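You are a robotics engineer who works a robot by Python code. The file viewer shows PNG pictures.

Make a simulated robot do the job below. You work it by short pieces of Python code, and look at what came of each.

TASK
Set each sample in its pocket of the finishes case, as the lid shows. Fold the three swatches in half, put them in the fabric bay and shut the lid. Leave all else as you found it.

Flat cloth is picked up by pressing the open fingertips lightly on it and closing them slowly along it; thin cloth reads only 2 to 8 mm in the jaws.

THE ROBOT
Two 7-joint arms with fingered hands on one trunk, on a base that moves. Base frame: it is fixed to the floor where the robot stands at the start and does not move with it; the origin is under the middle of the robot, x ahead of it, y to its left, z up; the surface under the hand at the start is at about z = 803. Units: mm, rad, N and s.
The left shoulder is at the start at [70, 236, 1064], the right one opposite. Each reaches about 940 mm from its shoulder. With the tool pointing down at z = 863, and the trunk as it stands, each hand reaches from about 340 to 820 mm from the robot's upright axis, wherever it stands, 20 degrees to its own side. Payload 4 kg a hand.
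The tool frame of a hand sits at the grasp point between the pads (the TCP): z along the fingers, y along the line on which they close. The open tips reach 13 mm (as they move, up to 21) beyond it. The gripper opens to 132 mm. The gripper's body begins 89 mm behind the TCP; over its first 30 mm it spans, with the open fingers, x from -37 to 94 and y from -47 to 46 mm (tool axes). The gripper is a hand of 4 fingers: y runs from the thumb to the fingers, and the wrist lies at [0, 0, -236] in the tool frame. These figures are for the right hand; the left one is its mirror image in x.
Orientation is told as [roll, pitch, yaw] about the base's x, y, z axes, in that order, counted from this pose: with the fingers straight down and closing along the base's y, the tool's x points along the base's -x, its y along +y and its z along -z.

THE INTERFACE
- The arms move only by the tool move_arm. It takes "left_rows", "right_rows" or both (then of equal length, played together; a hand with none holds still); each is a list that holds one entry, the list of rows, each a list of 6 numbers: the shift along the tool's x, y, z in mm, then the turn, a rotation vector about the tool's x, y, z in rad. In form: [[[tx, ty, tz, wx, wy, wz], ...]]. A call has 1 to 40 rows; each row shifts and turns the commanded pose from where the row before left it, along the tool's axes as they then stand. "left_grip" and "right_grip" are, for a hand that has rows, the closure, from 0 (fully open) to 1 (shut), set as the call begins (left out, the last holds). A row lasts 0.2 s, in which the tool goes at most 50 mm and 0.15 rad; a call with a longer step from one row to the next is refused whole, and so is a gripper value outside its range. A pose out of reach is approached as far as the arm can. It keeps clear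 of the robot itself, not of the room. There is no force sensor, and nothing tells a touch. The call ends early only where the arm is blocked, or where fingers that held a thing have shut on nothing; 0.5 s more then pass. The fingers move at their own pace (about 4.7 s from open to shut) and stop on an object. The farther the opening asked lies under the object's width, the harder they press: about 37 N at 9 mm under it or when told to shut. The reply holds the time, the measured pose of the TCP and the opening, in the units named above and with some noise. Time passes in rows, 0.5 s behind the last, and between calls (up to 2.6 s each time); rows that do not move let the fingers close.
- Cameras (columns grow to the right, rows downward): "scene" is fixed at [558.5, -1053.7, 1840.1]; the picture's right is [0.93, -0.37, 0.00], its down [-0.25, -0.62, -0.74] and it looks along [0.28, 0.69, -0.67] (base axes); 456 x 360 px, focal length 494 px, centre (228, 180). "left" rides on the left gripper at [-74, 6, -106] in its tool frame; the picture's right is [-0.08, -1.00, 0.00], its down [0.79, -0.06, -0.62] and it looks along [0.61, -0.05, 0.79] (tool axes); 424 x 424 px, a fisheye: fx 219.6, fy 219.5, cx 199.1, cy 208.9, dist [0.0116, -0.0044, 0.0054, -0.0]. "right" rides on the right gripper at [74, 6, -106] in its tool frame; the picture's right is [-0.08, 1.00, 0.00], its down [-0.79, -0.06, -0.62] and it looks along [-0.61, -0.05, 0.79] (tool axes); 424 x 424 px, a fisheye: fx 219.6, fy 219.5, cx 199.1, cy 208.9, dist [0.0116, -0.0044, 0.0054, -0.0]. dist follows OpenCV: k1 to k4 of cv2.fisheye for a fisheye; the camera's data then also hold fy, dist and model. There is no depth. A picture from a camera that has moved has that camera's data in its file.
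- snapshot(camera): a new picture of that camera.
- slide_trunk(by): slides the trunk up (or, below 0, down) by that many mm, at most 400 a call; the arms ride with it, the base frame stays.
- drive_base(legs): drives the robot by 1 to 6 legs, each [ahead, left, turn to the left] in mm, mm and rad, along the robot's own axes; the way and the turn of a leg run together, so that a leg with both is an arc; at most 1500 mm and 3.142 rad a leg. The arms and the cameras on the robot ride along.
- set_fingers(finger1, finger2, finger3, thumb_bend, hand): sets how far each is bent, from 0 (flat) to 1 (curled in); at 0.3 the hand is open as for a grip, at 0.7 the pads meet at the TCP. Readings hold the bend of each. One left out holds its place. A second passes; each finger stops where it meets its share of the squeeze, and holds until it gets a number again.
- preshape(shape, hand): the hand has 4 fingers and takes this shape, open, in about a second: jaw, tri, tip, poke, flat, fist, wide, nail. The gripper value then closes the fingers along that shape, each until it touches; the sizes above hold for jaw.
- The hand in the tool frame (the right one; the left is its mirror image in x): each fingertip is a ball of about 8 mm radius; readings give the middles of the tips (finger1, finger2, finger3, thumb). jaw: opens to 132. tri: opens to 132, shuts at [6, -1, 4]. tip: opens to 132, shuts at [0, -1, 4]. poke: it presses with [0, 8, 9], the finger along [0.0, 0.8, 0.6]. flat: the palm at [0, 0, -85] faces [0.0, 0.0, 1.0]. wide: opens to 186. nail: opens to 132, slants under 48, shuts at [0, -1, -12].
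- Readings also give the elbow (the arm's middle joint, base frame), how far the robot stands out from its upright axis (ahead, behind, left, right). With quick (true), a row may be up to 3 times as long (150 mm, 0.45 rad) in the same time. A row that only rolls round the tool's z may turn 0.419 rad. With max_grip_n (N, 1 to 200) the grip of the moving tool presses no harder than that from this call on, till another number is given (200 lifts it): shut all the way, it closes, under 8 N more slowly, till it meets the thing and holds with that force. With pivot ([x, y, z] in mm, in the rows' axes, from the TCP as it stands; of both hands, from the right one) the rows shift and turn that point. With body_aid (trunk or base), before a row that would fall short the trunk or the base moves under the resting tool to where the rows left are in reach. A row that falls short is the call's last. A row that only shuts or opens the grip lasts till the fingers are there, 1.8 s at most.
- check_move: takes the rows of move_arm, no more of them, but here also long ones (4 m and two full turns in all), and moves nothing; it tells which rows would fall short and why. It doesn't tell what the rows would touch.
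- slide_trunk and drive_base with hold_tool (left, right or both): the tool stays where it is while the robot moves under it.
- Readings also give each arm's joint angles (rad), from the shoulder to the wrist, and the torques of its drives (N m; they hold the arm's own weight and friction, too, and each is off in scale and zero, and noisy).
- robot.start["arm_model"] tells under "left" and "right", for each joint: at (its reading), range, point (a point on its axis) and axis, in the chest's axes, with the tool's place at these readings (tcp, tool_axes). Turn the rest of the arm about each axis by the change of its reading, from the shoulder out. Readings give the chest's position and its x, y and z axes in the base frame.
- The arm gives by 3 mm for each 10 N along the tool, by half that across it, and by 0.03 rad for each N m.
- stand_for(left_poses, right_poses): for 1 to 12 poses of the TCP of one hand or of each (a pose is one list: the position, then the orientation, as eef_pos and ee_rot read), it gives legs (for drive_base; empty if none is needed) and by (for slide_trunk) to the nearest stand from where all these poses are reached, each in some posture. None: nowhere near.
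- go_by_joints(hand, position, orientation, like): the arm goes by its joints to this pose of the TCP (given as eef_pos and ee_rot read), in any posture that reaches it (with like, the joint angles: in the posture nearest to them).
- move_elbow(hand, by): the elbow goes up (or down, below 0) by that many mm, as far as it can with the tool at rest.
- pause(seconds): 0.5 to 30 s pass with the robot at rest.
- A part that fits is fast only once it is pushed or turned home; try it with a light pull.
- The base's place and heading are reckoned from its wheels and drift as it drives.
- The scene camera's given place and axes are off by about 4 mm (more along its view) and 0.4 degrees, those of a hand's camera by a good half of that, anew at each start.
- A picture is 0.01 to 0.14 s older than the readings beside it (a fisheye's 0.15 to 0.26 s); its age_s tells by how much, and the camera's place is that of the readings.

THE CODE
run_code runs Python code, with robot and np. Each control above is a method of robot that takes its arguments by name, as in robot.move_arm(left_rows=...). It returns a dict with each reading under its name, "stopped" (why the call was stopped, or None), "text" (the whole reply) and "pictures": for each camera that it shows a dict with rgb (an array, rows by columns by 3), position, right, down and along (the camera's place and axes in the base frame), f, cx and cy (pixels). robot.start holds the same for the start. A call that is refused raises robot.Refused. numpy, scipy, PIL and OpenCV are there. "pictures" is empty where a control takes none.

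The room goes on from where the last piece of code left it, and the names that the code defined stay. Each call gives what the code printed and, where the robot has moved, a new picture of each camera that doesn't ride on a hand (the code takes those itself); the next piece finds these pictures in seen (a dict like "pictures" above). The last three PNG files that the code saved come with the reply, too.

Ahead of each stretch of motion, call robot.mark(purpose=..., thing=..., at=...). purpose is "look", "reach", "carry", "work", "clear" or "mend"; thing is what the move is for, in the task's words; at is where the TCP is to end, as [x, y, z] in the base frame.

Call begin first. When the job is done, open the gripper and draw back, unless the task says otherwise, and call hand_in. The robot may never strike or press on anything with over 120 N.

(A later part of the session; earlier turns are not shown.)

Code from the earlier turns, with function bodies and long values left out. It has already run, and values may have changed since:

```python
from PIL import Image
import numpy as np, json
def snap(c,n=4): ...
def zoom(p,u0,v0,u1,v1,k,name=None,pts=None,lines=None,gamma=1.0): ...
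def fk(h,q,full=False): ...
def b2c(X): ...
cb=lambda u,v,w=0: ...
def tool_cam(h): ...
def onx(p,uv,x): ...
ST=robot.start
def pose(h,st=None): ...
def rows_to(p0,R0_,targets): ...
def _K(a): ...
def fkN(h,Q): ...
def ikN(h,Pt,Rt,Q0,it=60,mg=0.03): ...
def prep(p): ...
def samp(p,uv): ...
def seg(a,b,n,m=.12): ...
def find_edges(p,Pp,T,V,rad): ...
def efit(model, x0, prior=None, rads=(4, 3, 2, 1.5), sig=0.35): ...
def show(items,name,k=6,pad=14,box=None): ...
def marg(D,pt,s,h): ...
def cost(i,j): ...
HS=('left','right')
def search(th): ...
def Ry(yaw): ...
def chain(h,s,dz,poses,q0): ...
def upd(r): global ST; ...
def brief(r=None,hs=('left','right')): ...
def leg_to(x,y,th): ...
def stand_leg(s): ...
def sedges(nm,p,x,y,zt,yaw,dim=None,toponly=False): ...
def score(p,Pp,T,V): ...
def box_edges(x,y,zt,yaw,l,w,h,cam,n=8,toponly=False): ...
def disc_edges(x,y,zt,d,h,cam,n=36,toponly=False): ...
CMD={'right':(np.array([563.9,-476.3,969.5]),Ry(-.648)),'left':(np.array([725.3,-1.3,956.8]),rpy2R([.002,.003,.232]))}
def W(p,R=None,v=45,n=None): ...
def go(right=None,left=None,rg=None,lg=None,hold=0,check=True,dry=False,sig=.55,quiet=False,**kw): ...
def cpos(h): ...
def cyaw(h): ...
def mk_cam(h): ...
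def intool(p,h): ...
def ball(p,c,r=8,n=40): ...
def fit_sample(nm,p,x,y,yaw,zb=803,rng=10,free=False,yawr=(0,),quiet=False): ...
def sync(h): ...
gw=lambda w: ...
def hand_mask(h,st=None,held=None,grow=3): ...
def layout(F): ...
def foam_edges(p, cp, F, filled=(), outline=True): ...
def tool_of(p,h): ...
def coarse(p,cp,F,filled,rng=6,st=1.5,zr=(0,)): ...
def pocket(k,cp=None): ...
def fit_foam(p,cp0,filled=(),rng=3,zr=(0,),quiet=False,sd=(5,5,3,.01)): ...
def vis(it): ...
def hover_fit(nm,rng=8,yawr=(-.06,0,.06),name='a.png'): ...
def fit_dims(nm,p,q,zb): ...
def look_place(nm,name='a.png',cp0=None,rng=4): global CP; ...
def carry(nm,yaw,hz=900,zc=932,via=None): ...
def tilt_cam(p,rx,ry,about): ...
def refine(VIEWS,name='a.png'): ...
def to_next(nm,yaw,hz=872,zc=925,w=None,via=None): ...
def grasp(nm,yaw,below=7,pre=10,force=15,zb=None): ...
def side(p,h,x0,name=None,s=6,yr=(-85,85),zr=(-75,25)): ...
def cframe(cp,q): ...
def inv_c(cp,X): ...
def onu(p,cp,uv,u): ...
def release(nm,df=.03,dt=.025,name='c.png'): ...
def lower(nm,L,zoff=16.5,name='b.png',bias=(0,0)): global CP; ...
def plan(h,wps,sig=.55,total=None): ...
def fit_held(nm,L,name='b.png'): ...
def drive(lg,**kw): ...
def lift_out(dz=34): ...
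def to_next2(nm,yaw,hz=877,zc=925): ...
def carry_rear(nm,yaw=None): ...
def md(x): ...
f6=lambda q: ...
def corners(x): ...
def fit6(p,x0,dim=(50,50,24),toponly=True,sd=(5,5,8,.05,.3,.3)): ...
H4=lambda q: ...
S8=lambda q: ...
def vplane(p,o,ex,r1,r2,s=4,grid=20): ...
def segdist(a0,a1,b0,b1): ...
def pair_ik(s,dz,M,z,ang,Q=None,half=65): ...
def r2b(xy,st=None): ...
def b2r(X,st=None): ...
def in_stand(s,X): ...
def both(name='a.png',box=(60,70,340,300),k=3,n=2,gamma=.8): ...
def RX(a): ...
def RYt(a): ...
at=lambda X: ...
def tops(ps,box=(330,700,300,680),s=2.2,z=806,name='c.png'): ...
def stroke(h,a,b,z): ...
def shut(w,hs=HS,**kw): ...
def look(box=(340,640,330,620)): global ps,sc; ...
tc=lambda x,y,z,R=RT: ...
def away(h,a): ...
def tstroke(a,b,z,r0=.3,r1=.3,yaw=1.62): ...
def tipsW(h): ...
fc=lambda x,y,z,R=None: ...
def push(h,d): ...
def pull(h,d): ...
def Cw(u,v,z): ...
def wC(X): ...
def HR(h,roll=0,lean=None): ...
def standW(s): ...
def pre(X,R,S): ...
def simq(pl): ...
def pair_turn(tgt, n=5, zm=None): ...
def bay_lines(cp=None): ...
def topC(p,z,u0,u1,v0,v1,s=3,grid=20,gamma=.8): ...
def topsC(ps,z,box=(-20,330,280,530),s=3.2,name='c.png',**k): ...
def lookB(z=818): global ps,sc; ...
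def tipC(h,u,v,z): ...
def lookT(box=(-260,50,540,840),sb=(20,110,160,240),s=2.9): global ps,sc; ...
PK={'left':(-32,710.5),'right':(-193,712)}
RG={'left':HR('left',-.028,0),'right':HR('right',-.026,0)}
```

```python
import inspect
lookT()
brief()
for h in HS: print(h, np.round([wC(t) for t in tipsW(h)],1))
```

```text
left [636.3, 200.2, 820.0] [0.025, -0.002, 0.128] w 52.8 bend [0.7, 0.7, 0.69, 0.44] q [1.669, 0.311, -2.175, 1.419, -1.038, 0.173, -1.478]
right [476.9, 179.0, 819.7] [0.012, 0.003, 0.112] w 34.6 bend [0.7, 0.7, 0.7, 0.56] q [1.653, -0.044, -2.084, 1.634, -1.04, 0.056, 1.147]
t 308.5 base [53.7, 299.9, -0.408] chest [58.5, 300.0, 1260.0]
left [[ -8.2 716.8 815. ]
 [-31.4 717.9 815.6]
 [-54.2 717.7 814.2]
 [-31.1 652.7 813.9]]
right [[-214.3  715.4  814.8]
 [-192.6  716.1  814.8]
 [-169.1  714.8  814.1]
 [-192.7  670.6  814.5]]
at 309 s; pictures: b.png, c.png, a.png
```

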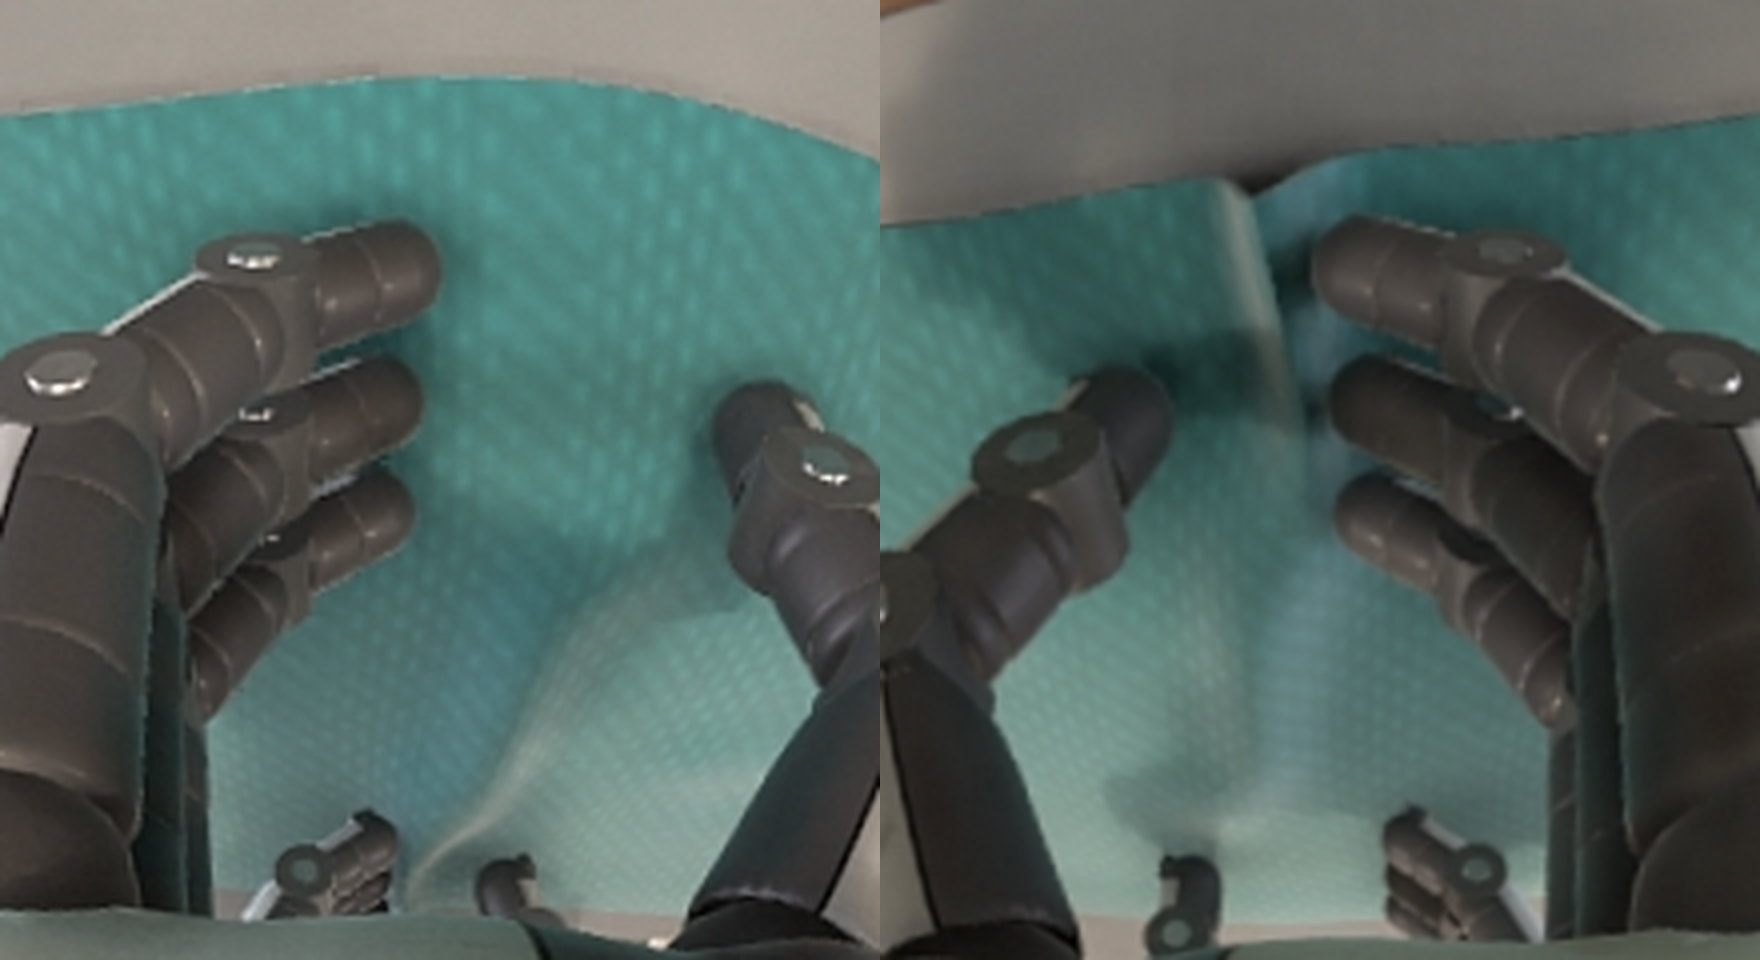

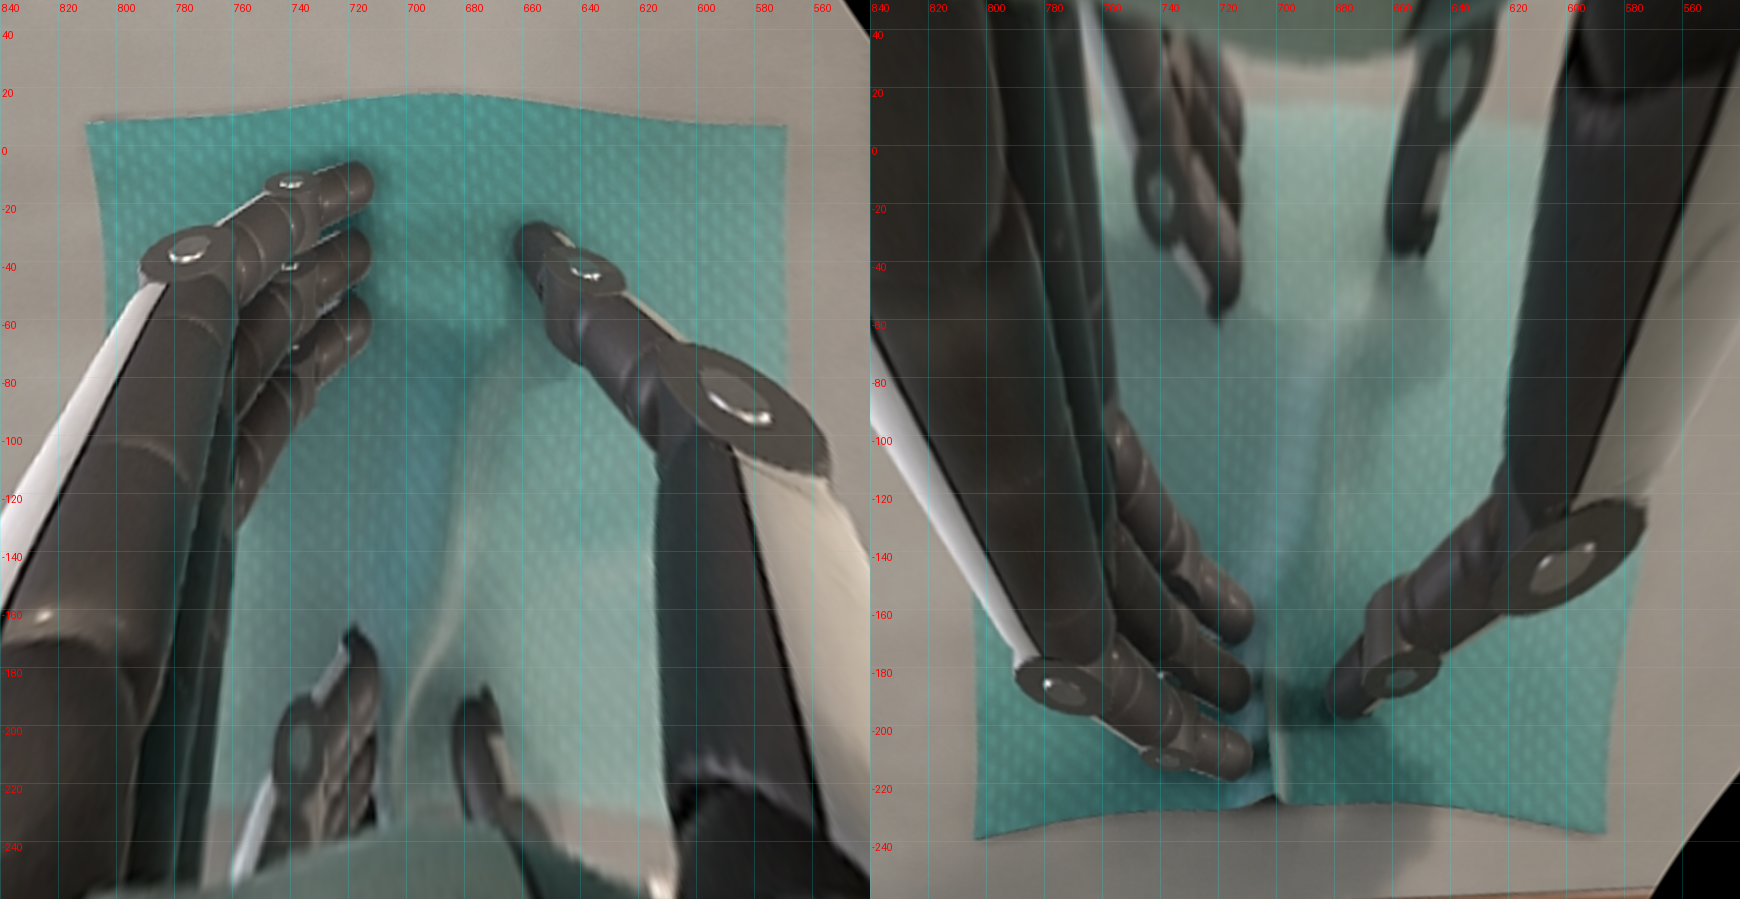

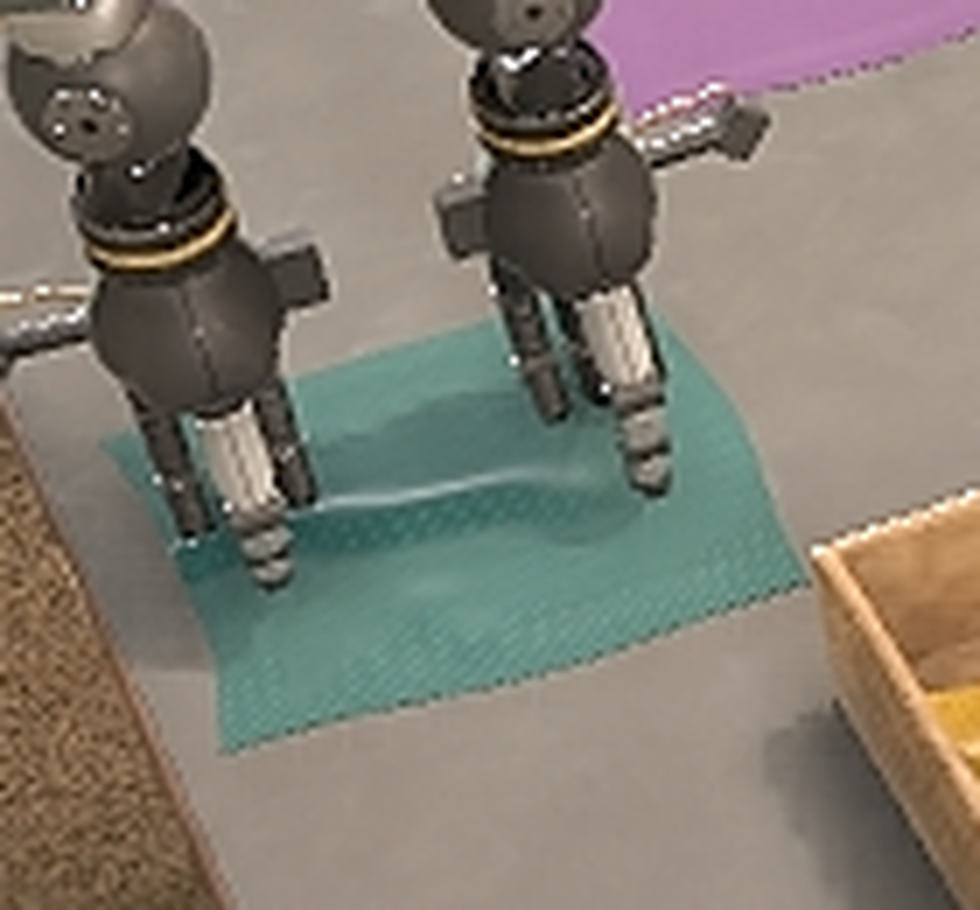

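```python
robot.mark(purpose='work',thing='teal swatch',at=CMD['left'][0].tolist())
r=upd(robot.set_fingers(thumb_bend=.62,hand='left'))
brief()
for h in HS: print(h, np.round([wC(t) for t in tipsW(h)],1))
lookT()
```

```text
left [636.4, 199.7, 819.3] [0.028, 0.0, 0.128] w 21.8 bend [0.7, 0.7, 0.7, 0.6] q [1.669, 0.307, -2.175, 1.415, -1.04, 0.175, -1.478]
right [476.7, 178.5, 819.6] [0.009, 0.002, 0.112] w 31.2 bend [0.7, 0.7, 0.7, 0.58] q [1.655, -0.045, -2.084, 1.634, -1.044, 0.054, 1.148]
t 310.3 base [53.7, 300.0, -0.408] chest [58.7, 299.7, 1259.9]
left [[ -8.5 715.2 814.4]
 [-31.4 714.6 814.2]
 [-54.2 716.1 814.6]
 [-31.2 686.8 817.6]]
right [[-214.5  714.9  814.6]
 [-192.9  715.6  814.7]
 [-169.4  714.3  814. ]
 [-193.2  674.6  814. ]]
at 311 s; pictures: scene, b.png, c.png, a.png
```

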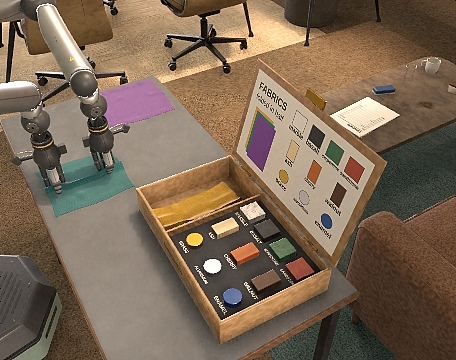

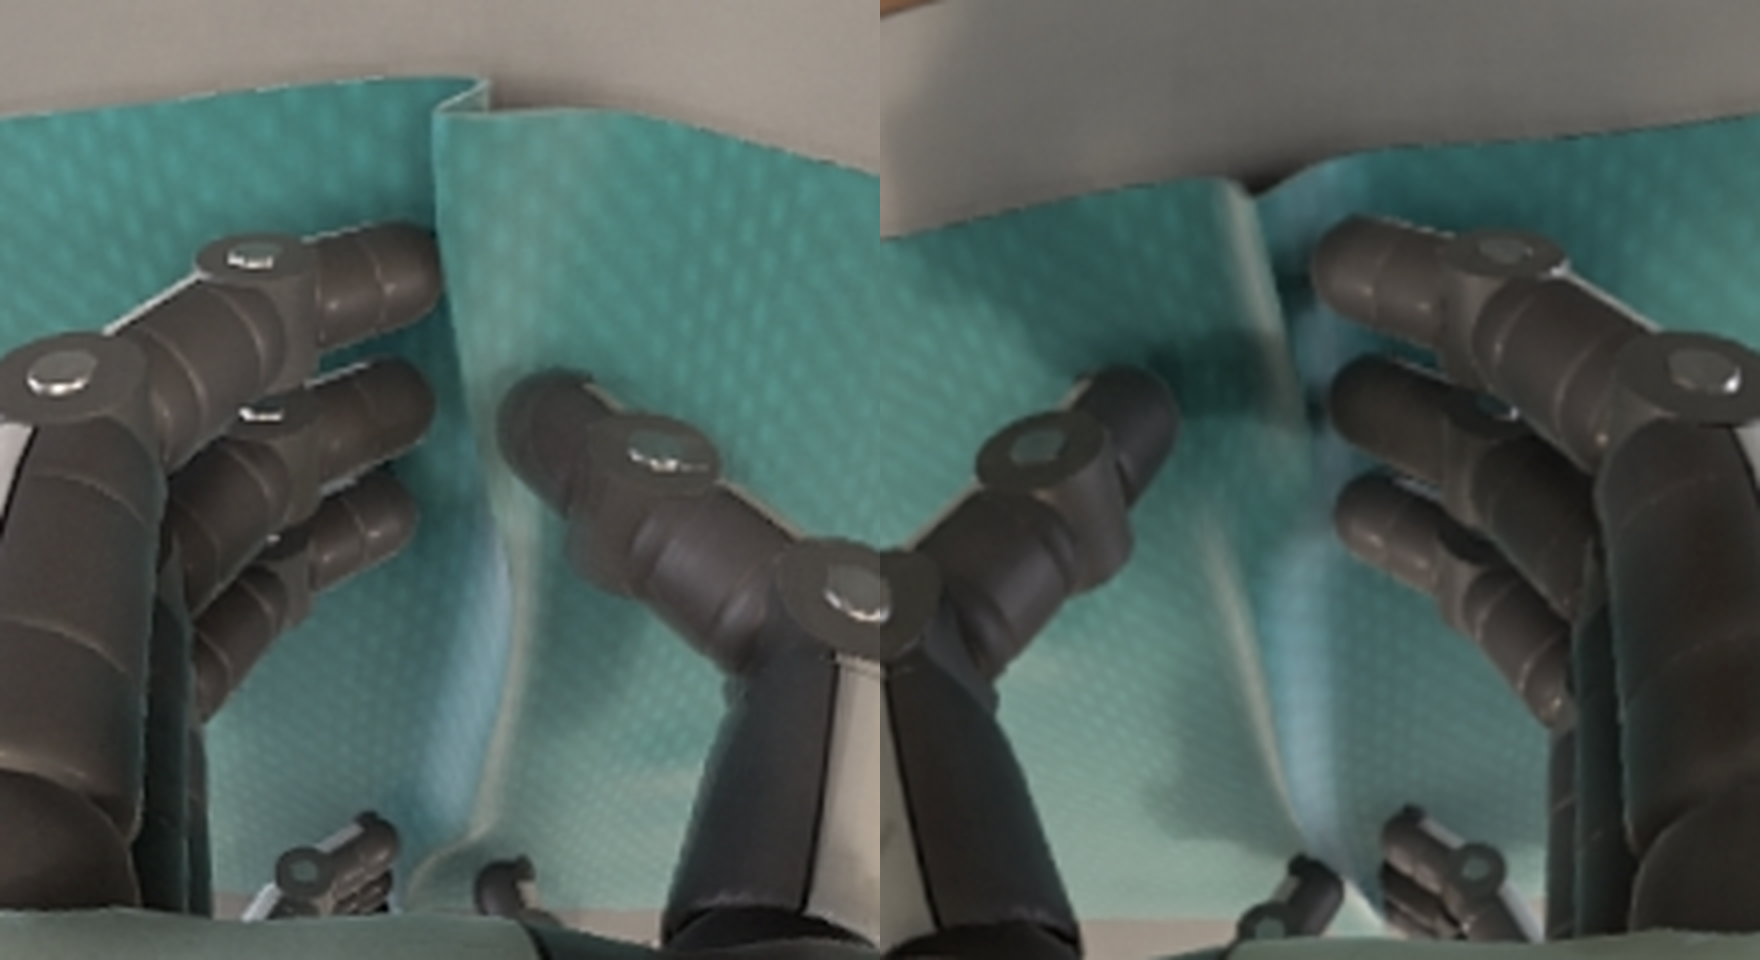

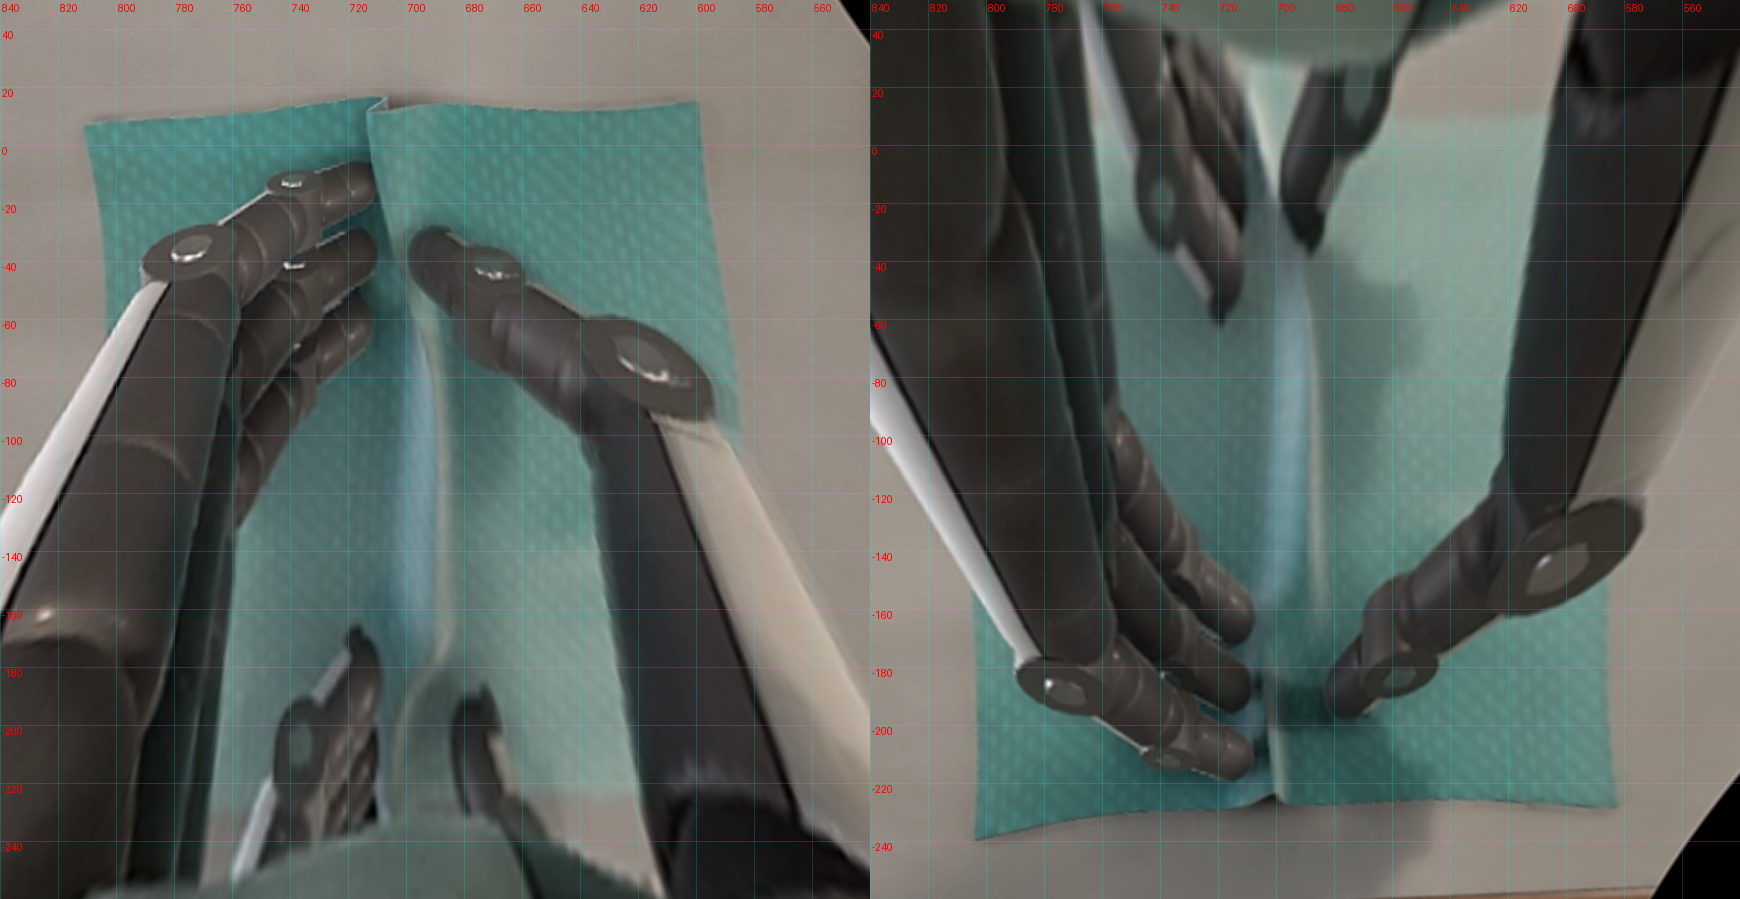

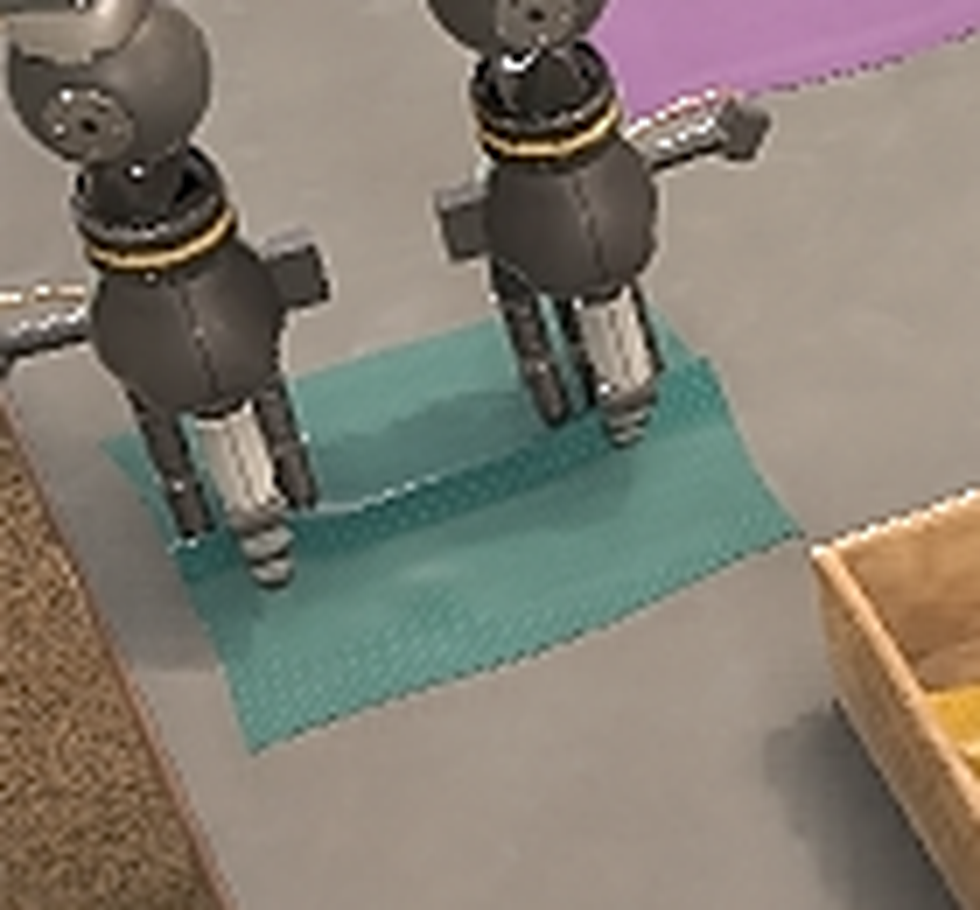

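```python
robot.mark(purpose='work',thing='teal swatch',at=CMD['right'][0].tolist())
r=upd(robot.set_fingers(thumb_bend=.66,hand='right'))
brief()
for h in HS: print(h, np.round([wC(t) for t in tipsW(h)],1))
lookT()
```

```text
left [636.3, 200.0, 819.3] [0.028, -0.002, 0.128] w 20.8 bend [0.7, 0.7, 0.7, 0.62] q [1.669, 0.307, -2.176, 1.415, -1.04, 0.175, -1.478]
right [477.0, 177.7, 820.4] [0.005, 0.002, 0.112] w 29.2 bend [0.7, 0.7, 0.7, 0.61] q [1.656, -0.045, -2.084, 1.634, -1.045, 0.054, 1.15]
t 311.8 base [53.7, 299.9, -0.408] chest [58.4, 299.6, 1260.0]
left [[ -8.6 715.6 814.4]
 [-31.4 714.9 814.2]
 [-54.3 716.4 814.6]
 [-31.2 688.6 816.3]]
right [[-214.3  714.1  815.4]
 [-192.7  714.8  815.4]
 [-169.2  713.4  814.8]
 [-192.3  675.1  813.6]]
at 312 s; pictures: scene, b.png, c.png, a.png
```

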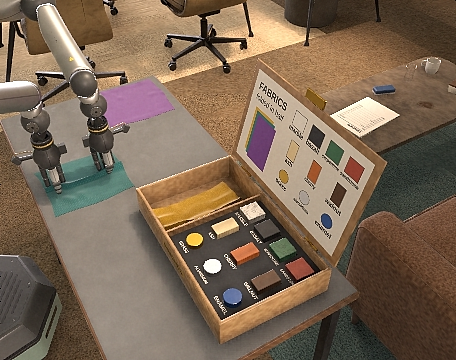

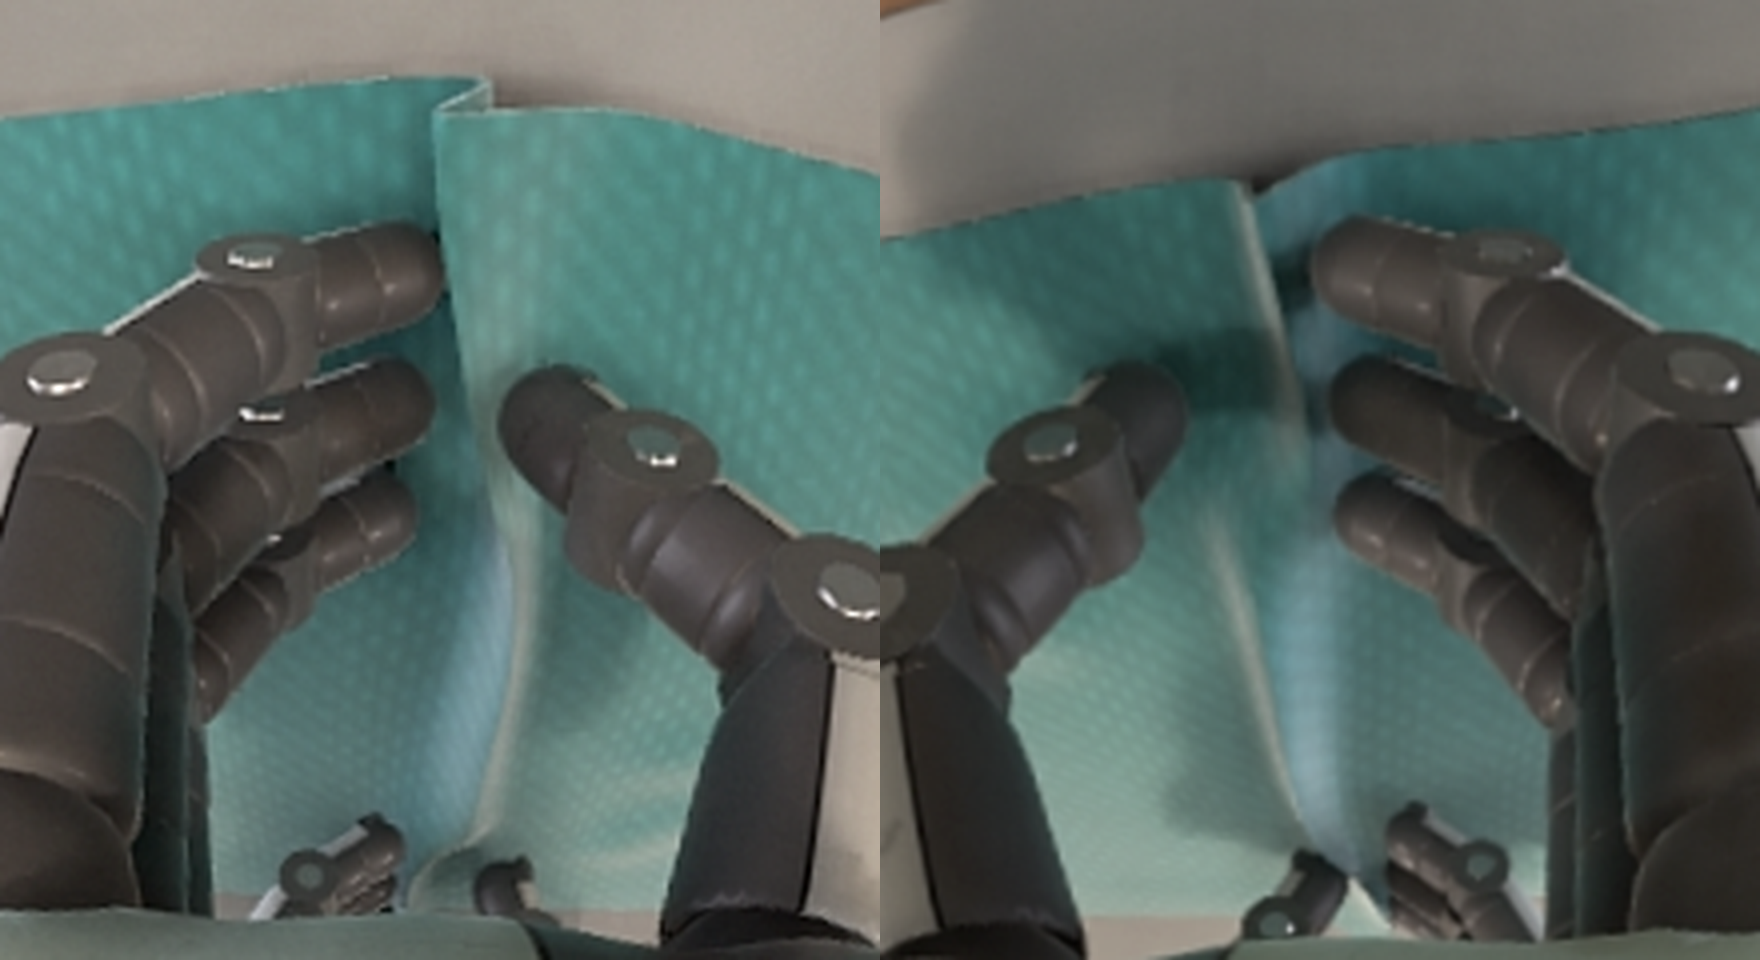

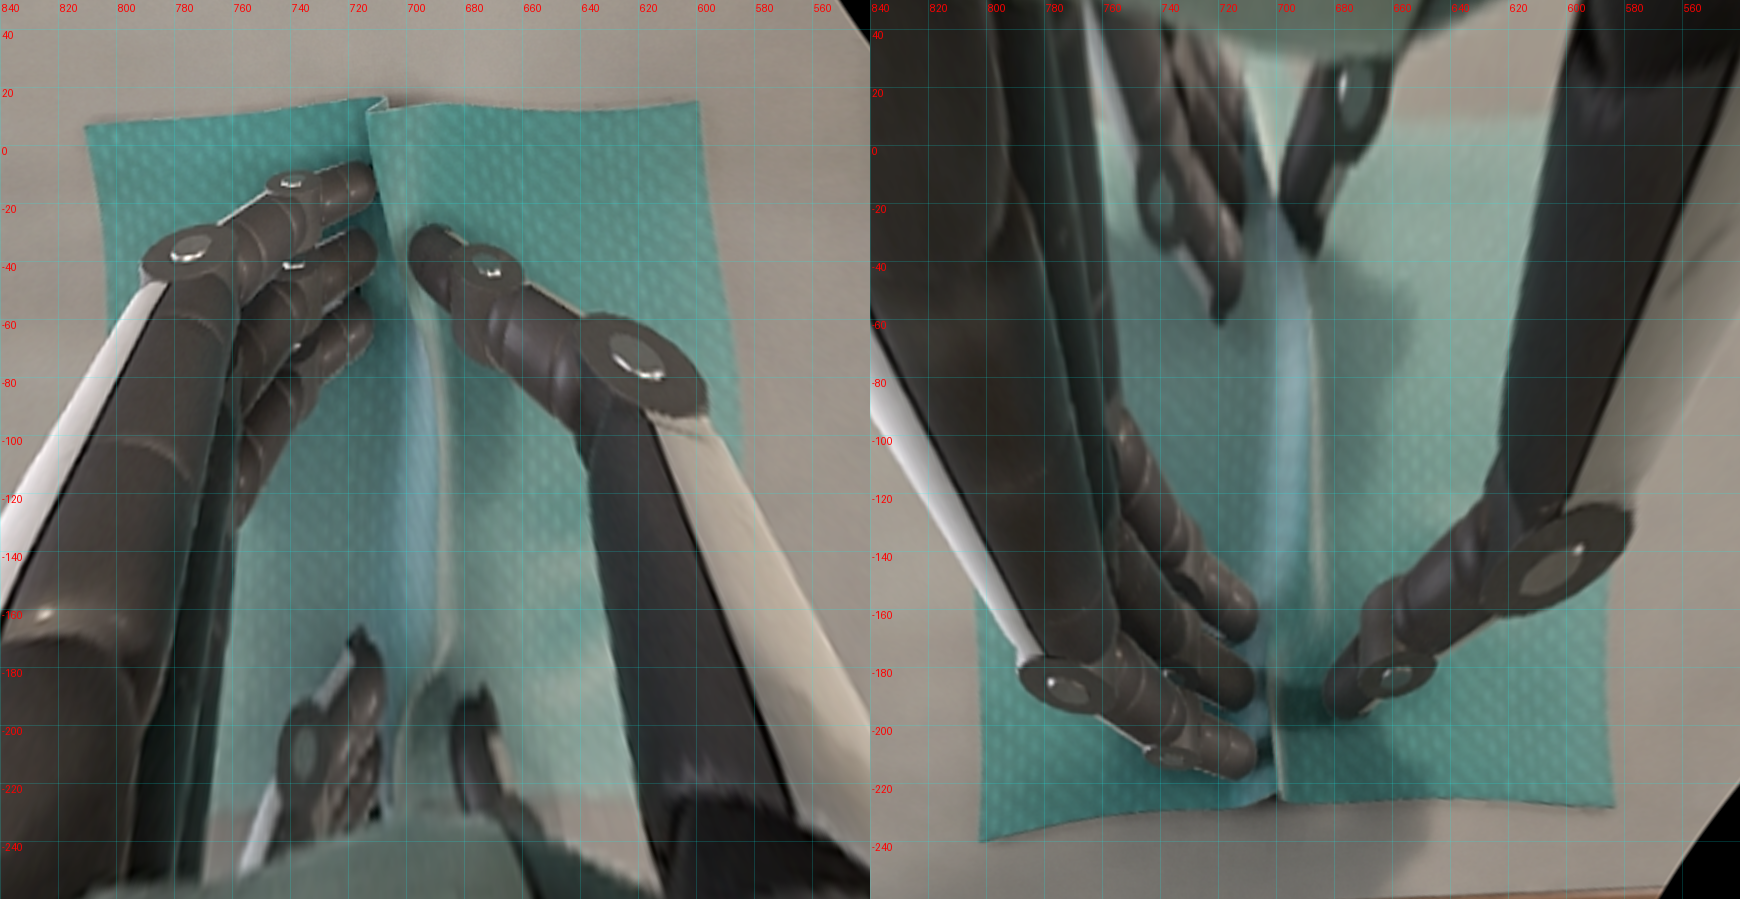

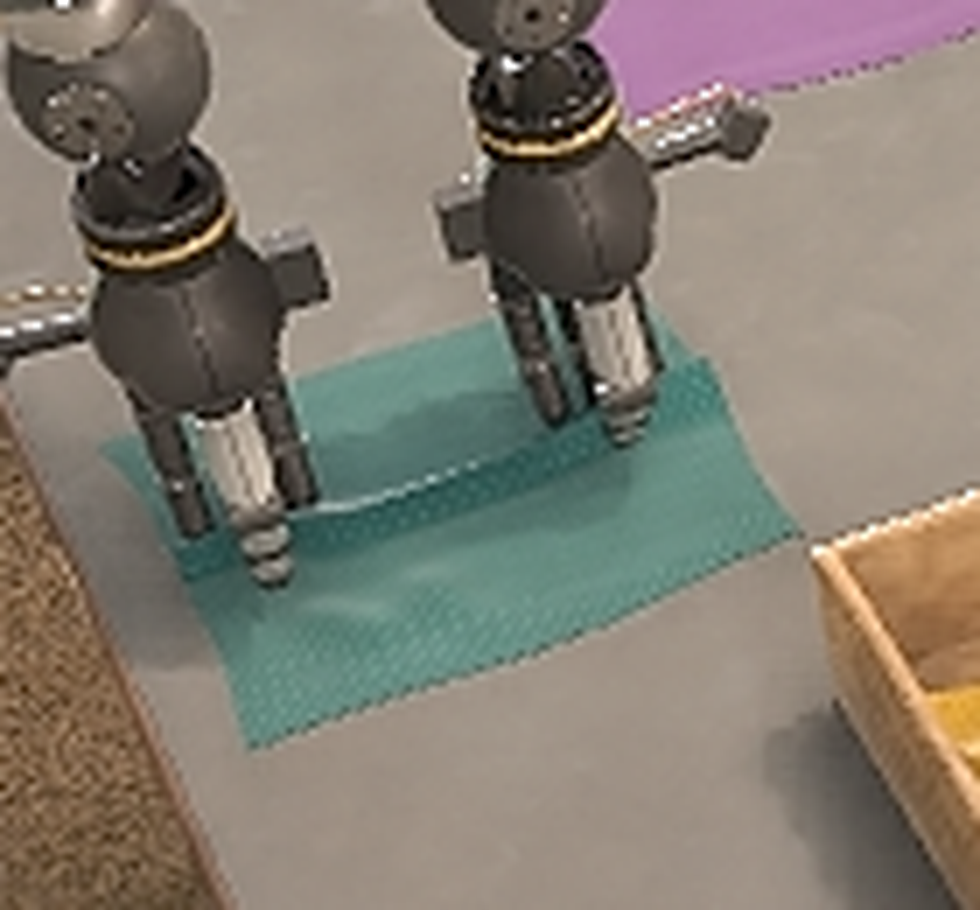

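```python
robot.mark(purpose='work',thing='teal swatch',at=Cw(-193,711,818.3).tolist())
r=go(right=[W(Cw(-193,711,818.3),HR('right',.025,0),n=3)],left=[W(Cw(-32,710,818.6),HR('left',-.02,0),n=3)],hold=1)
for h in HS: print(h, np.round([wC(t) for t in tipsW(h)],1))
lookT()
```

```text
right rows 6 at [475.9 180.7 818.8] rot [-0.024, 0.003, 0.113] err [ 0.4 -2.   0.5] [ 0.001  0.003 -0.011] w 18.8 bend [0.71, 0.7, 0.7, 0.66] t 313.0
left rows 6 at [636.5 200.  819.5] rot [0.021, 0.005, 0.126] err [ 1.1 -1.6  0.9] [0.    0.005 0.002] w 21.2 bend [0.7, 0.7, 0.7, 0.62] t 313.0
left [[ -8.4 715.4 814.4]
 [-31.2 714.8 814.3]
 [-54.1 716.5 814.9]
 [-30.7 688.4 816. ]]
right [[-215.   716.1  814. ]
 [-193.1  717.2  814. ]
 [-169.6  715.2  813.4]
 [-193.1  691.1  815.5]]
at 313 s; pictures: scene, b.png, c.png, a.png
```

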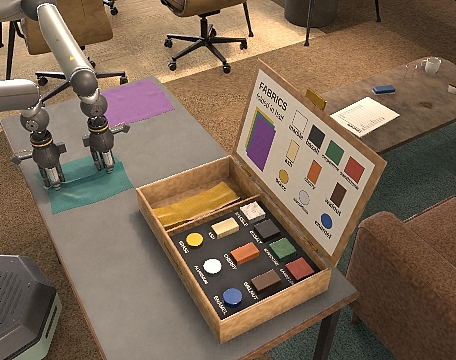

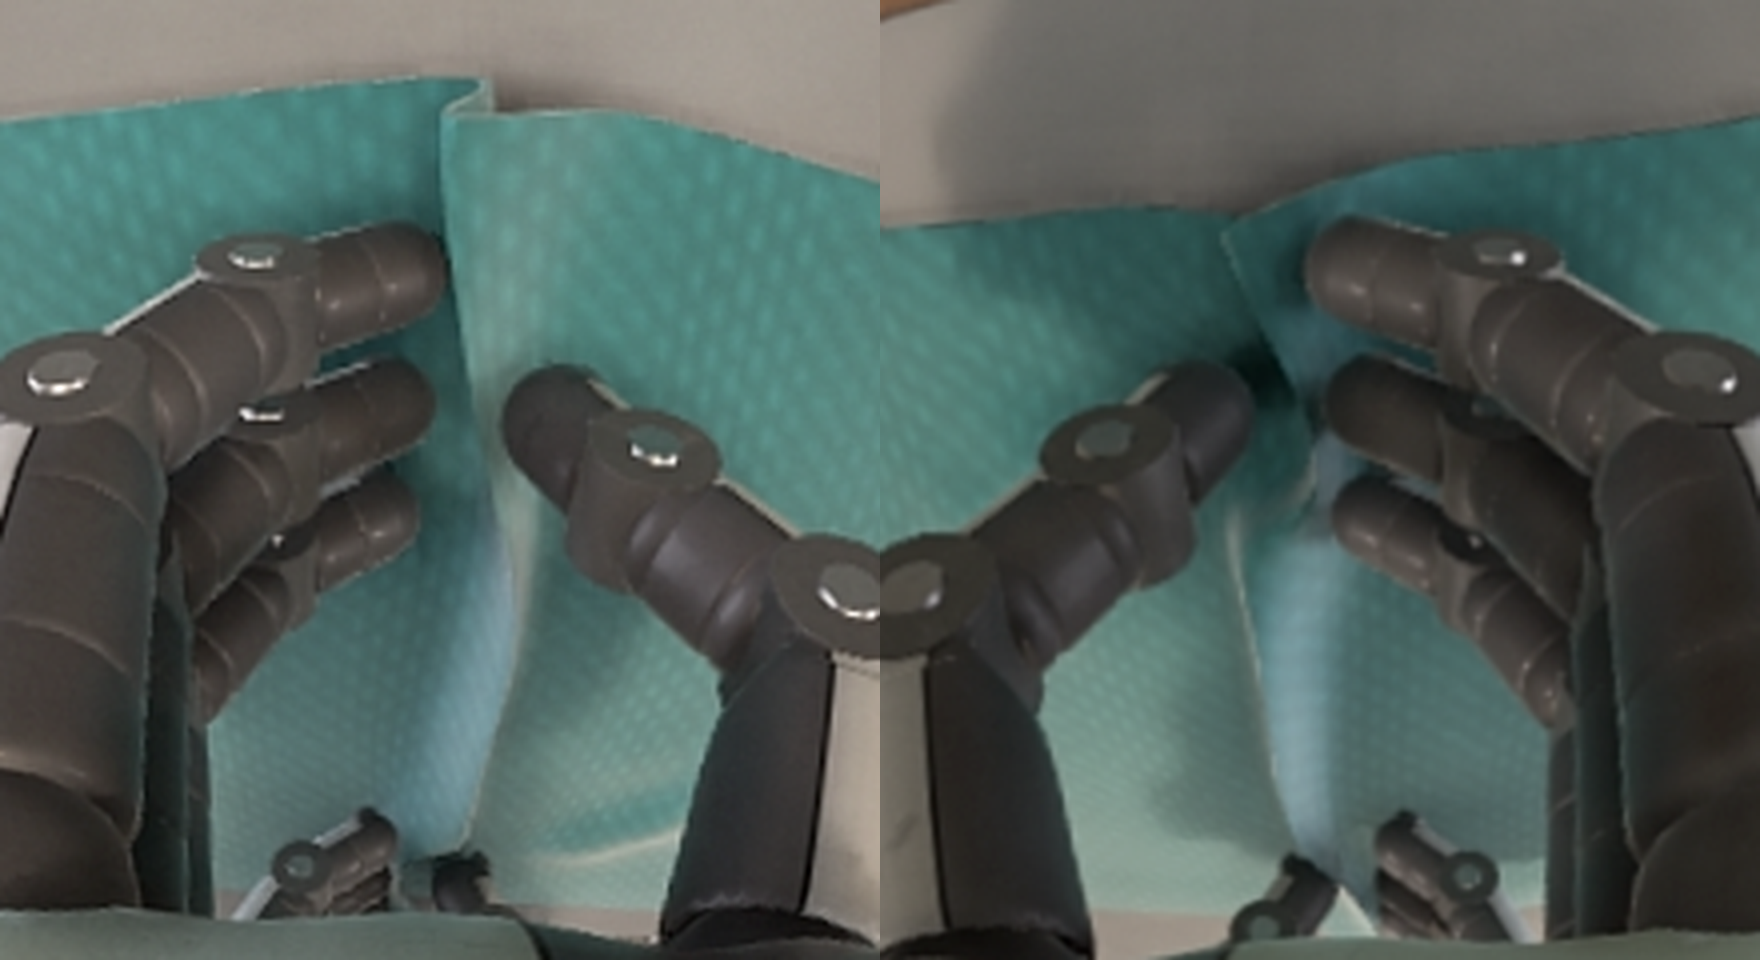

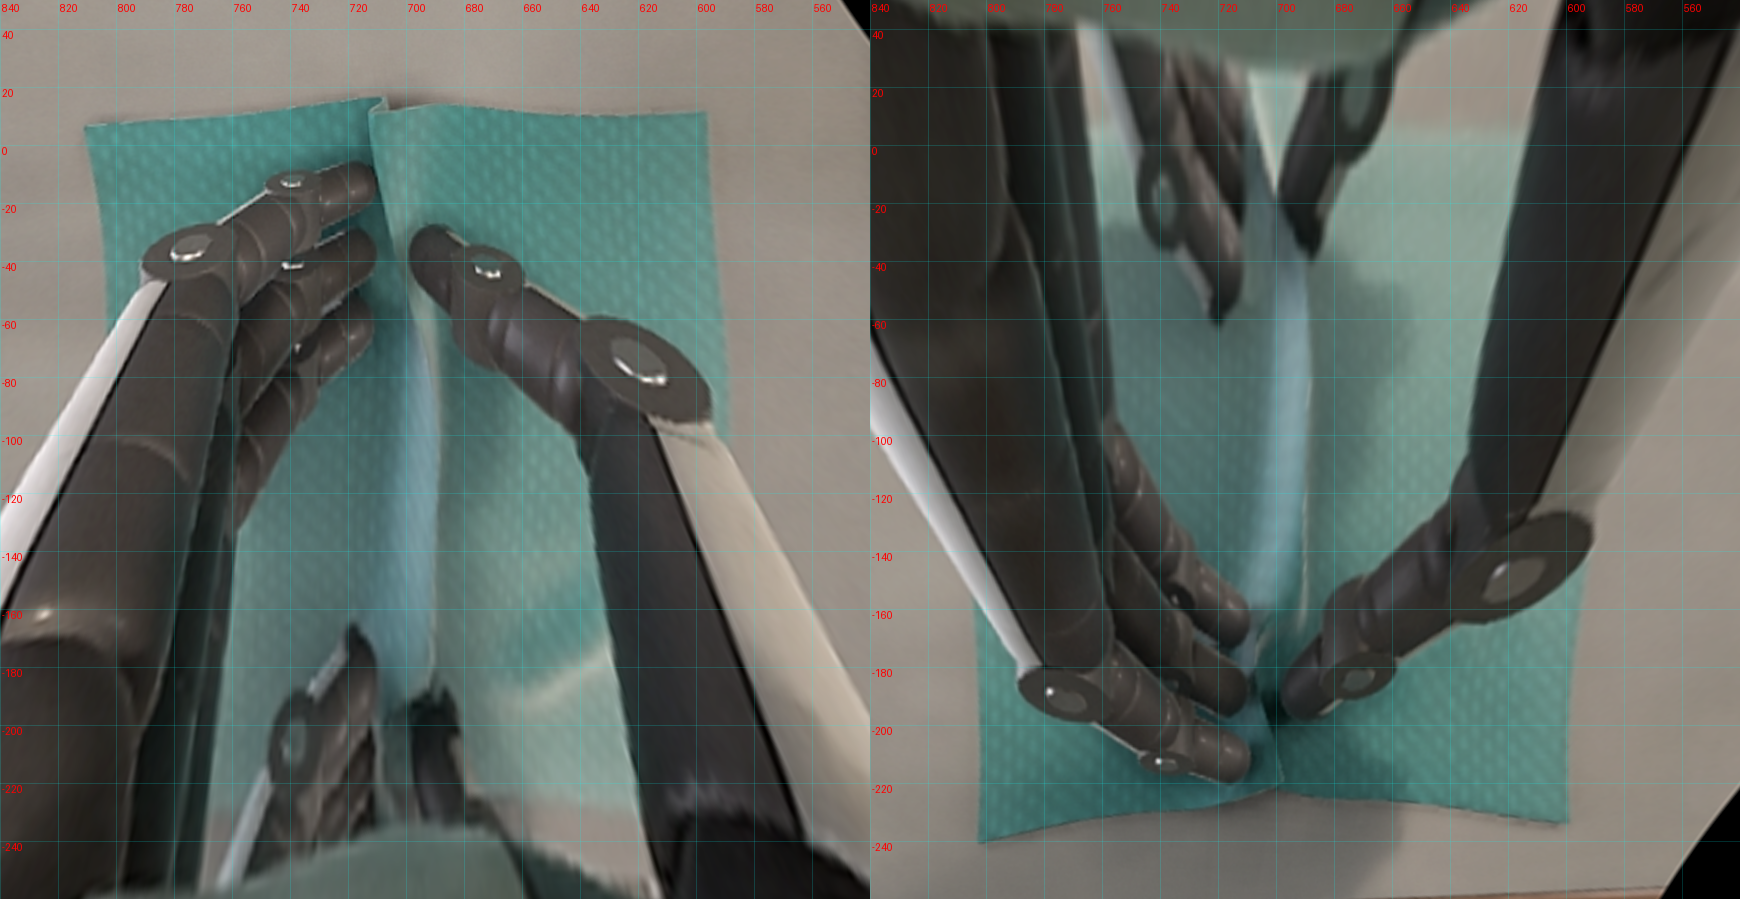

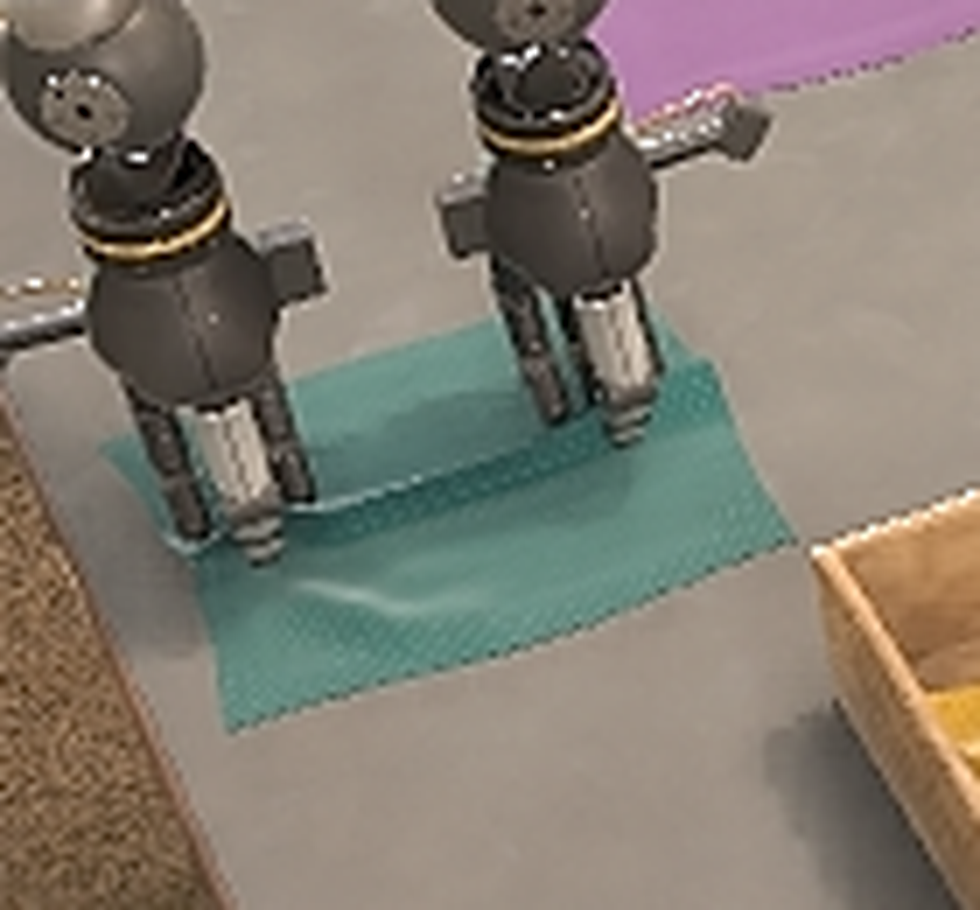

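```python
pr=snap('right',12); pl_=snap('left',12); sc=snap('scene',12)
Image.fromarray(np.concatenate([np.array(zoom(pr,150,130,240,240,9,gamma=.6)),np.array(zoom(pl_,165,265,255,375,9,gamma=.6))],1)).save('b.png')
zoom(sc,30,160,90,215,16,'a.png',gamma=.7)
```

```text
at 313 s; pictures: b.png, a.png
```

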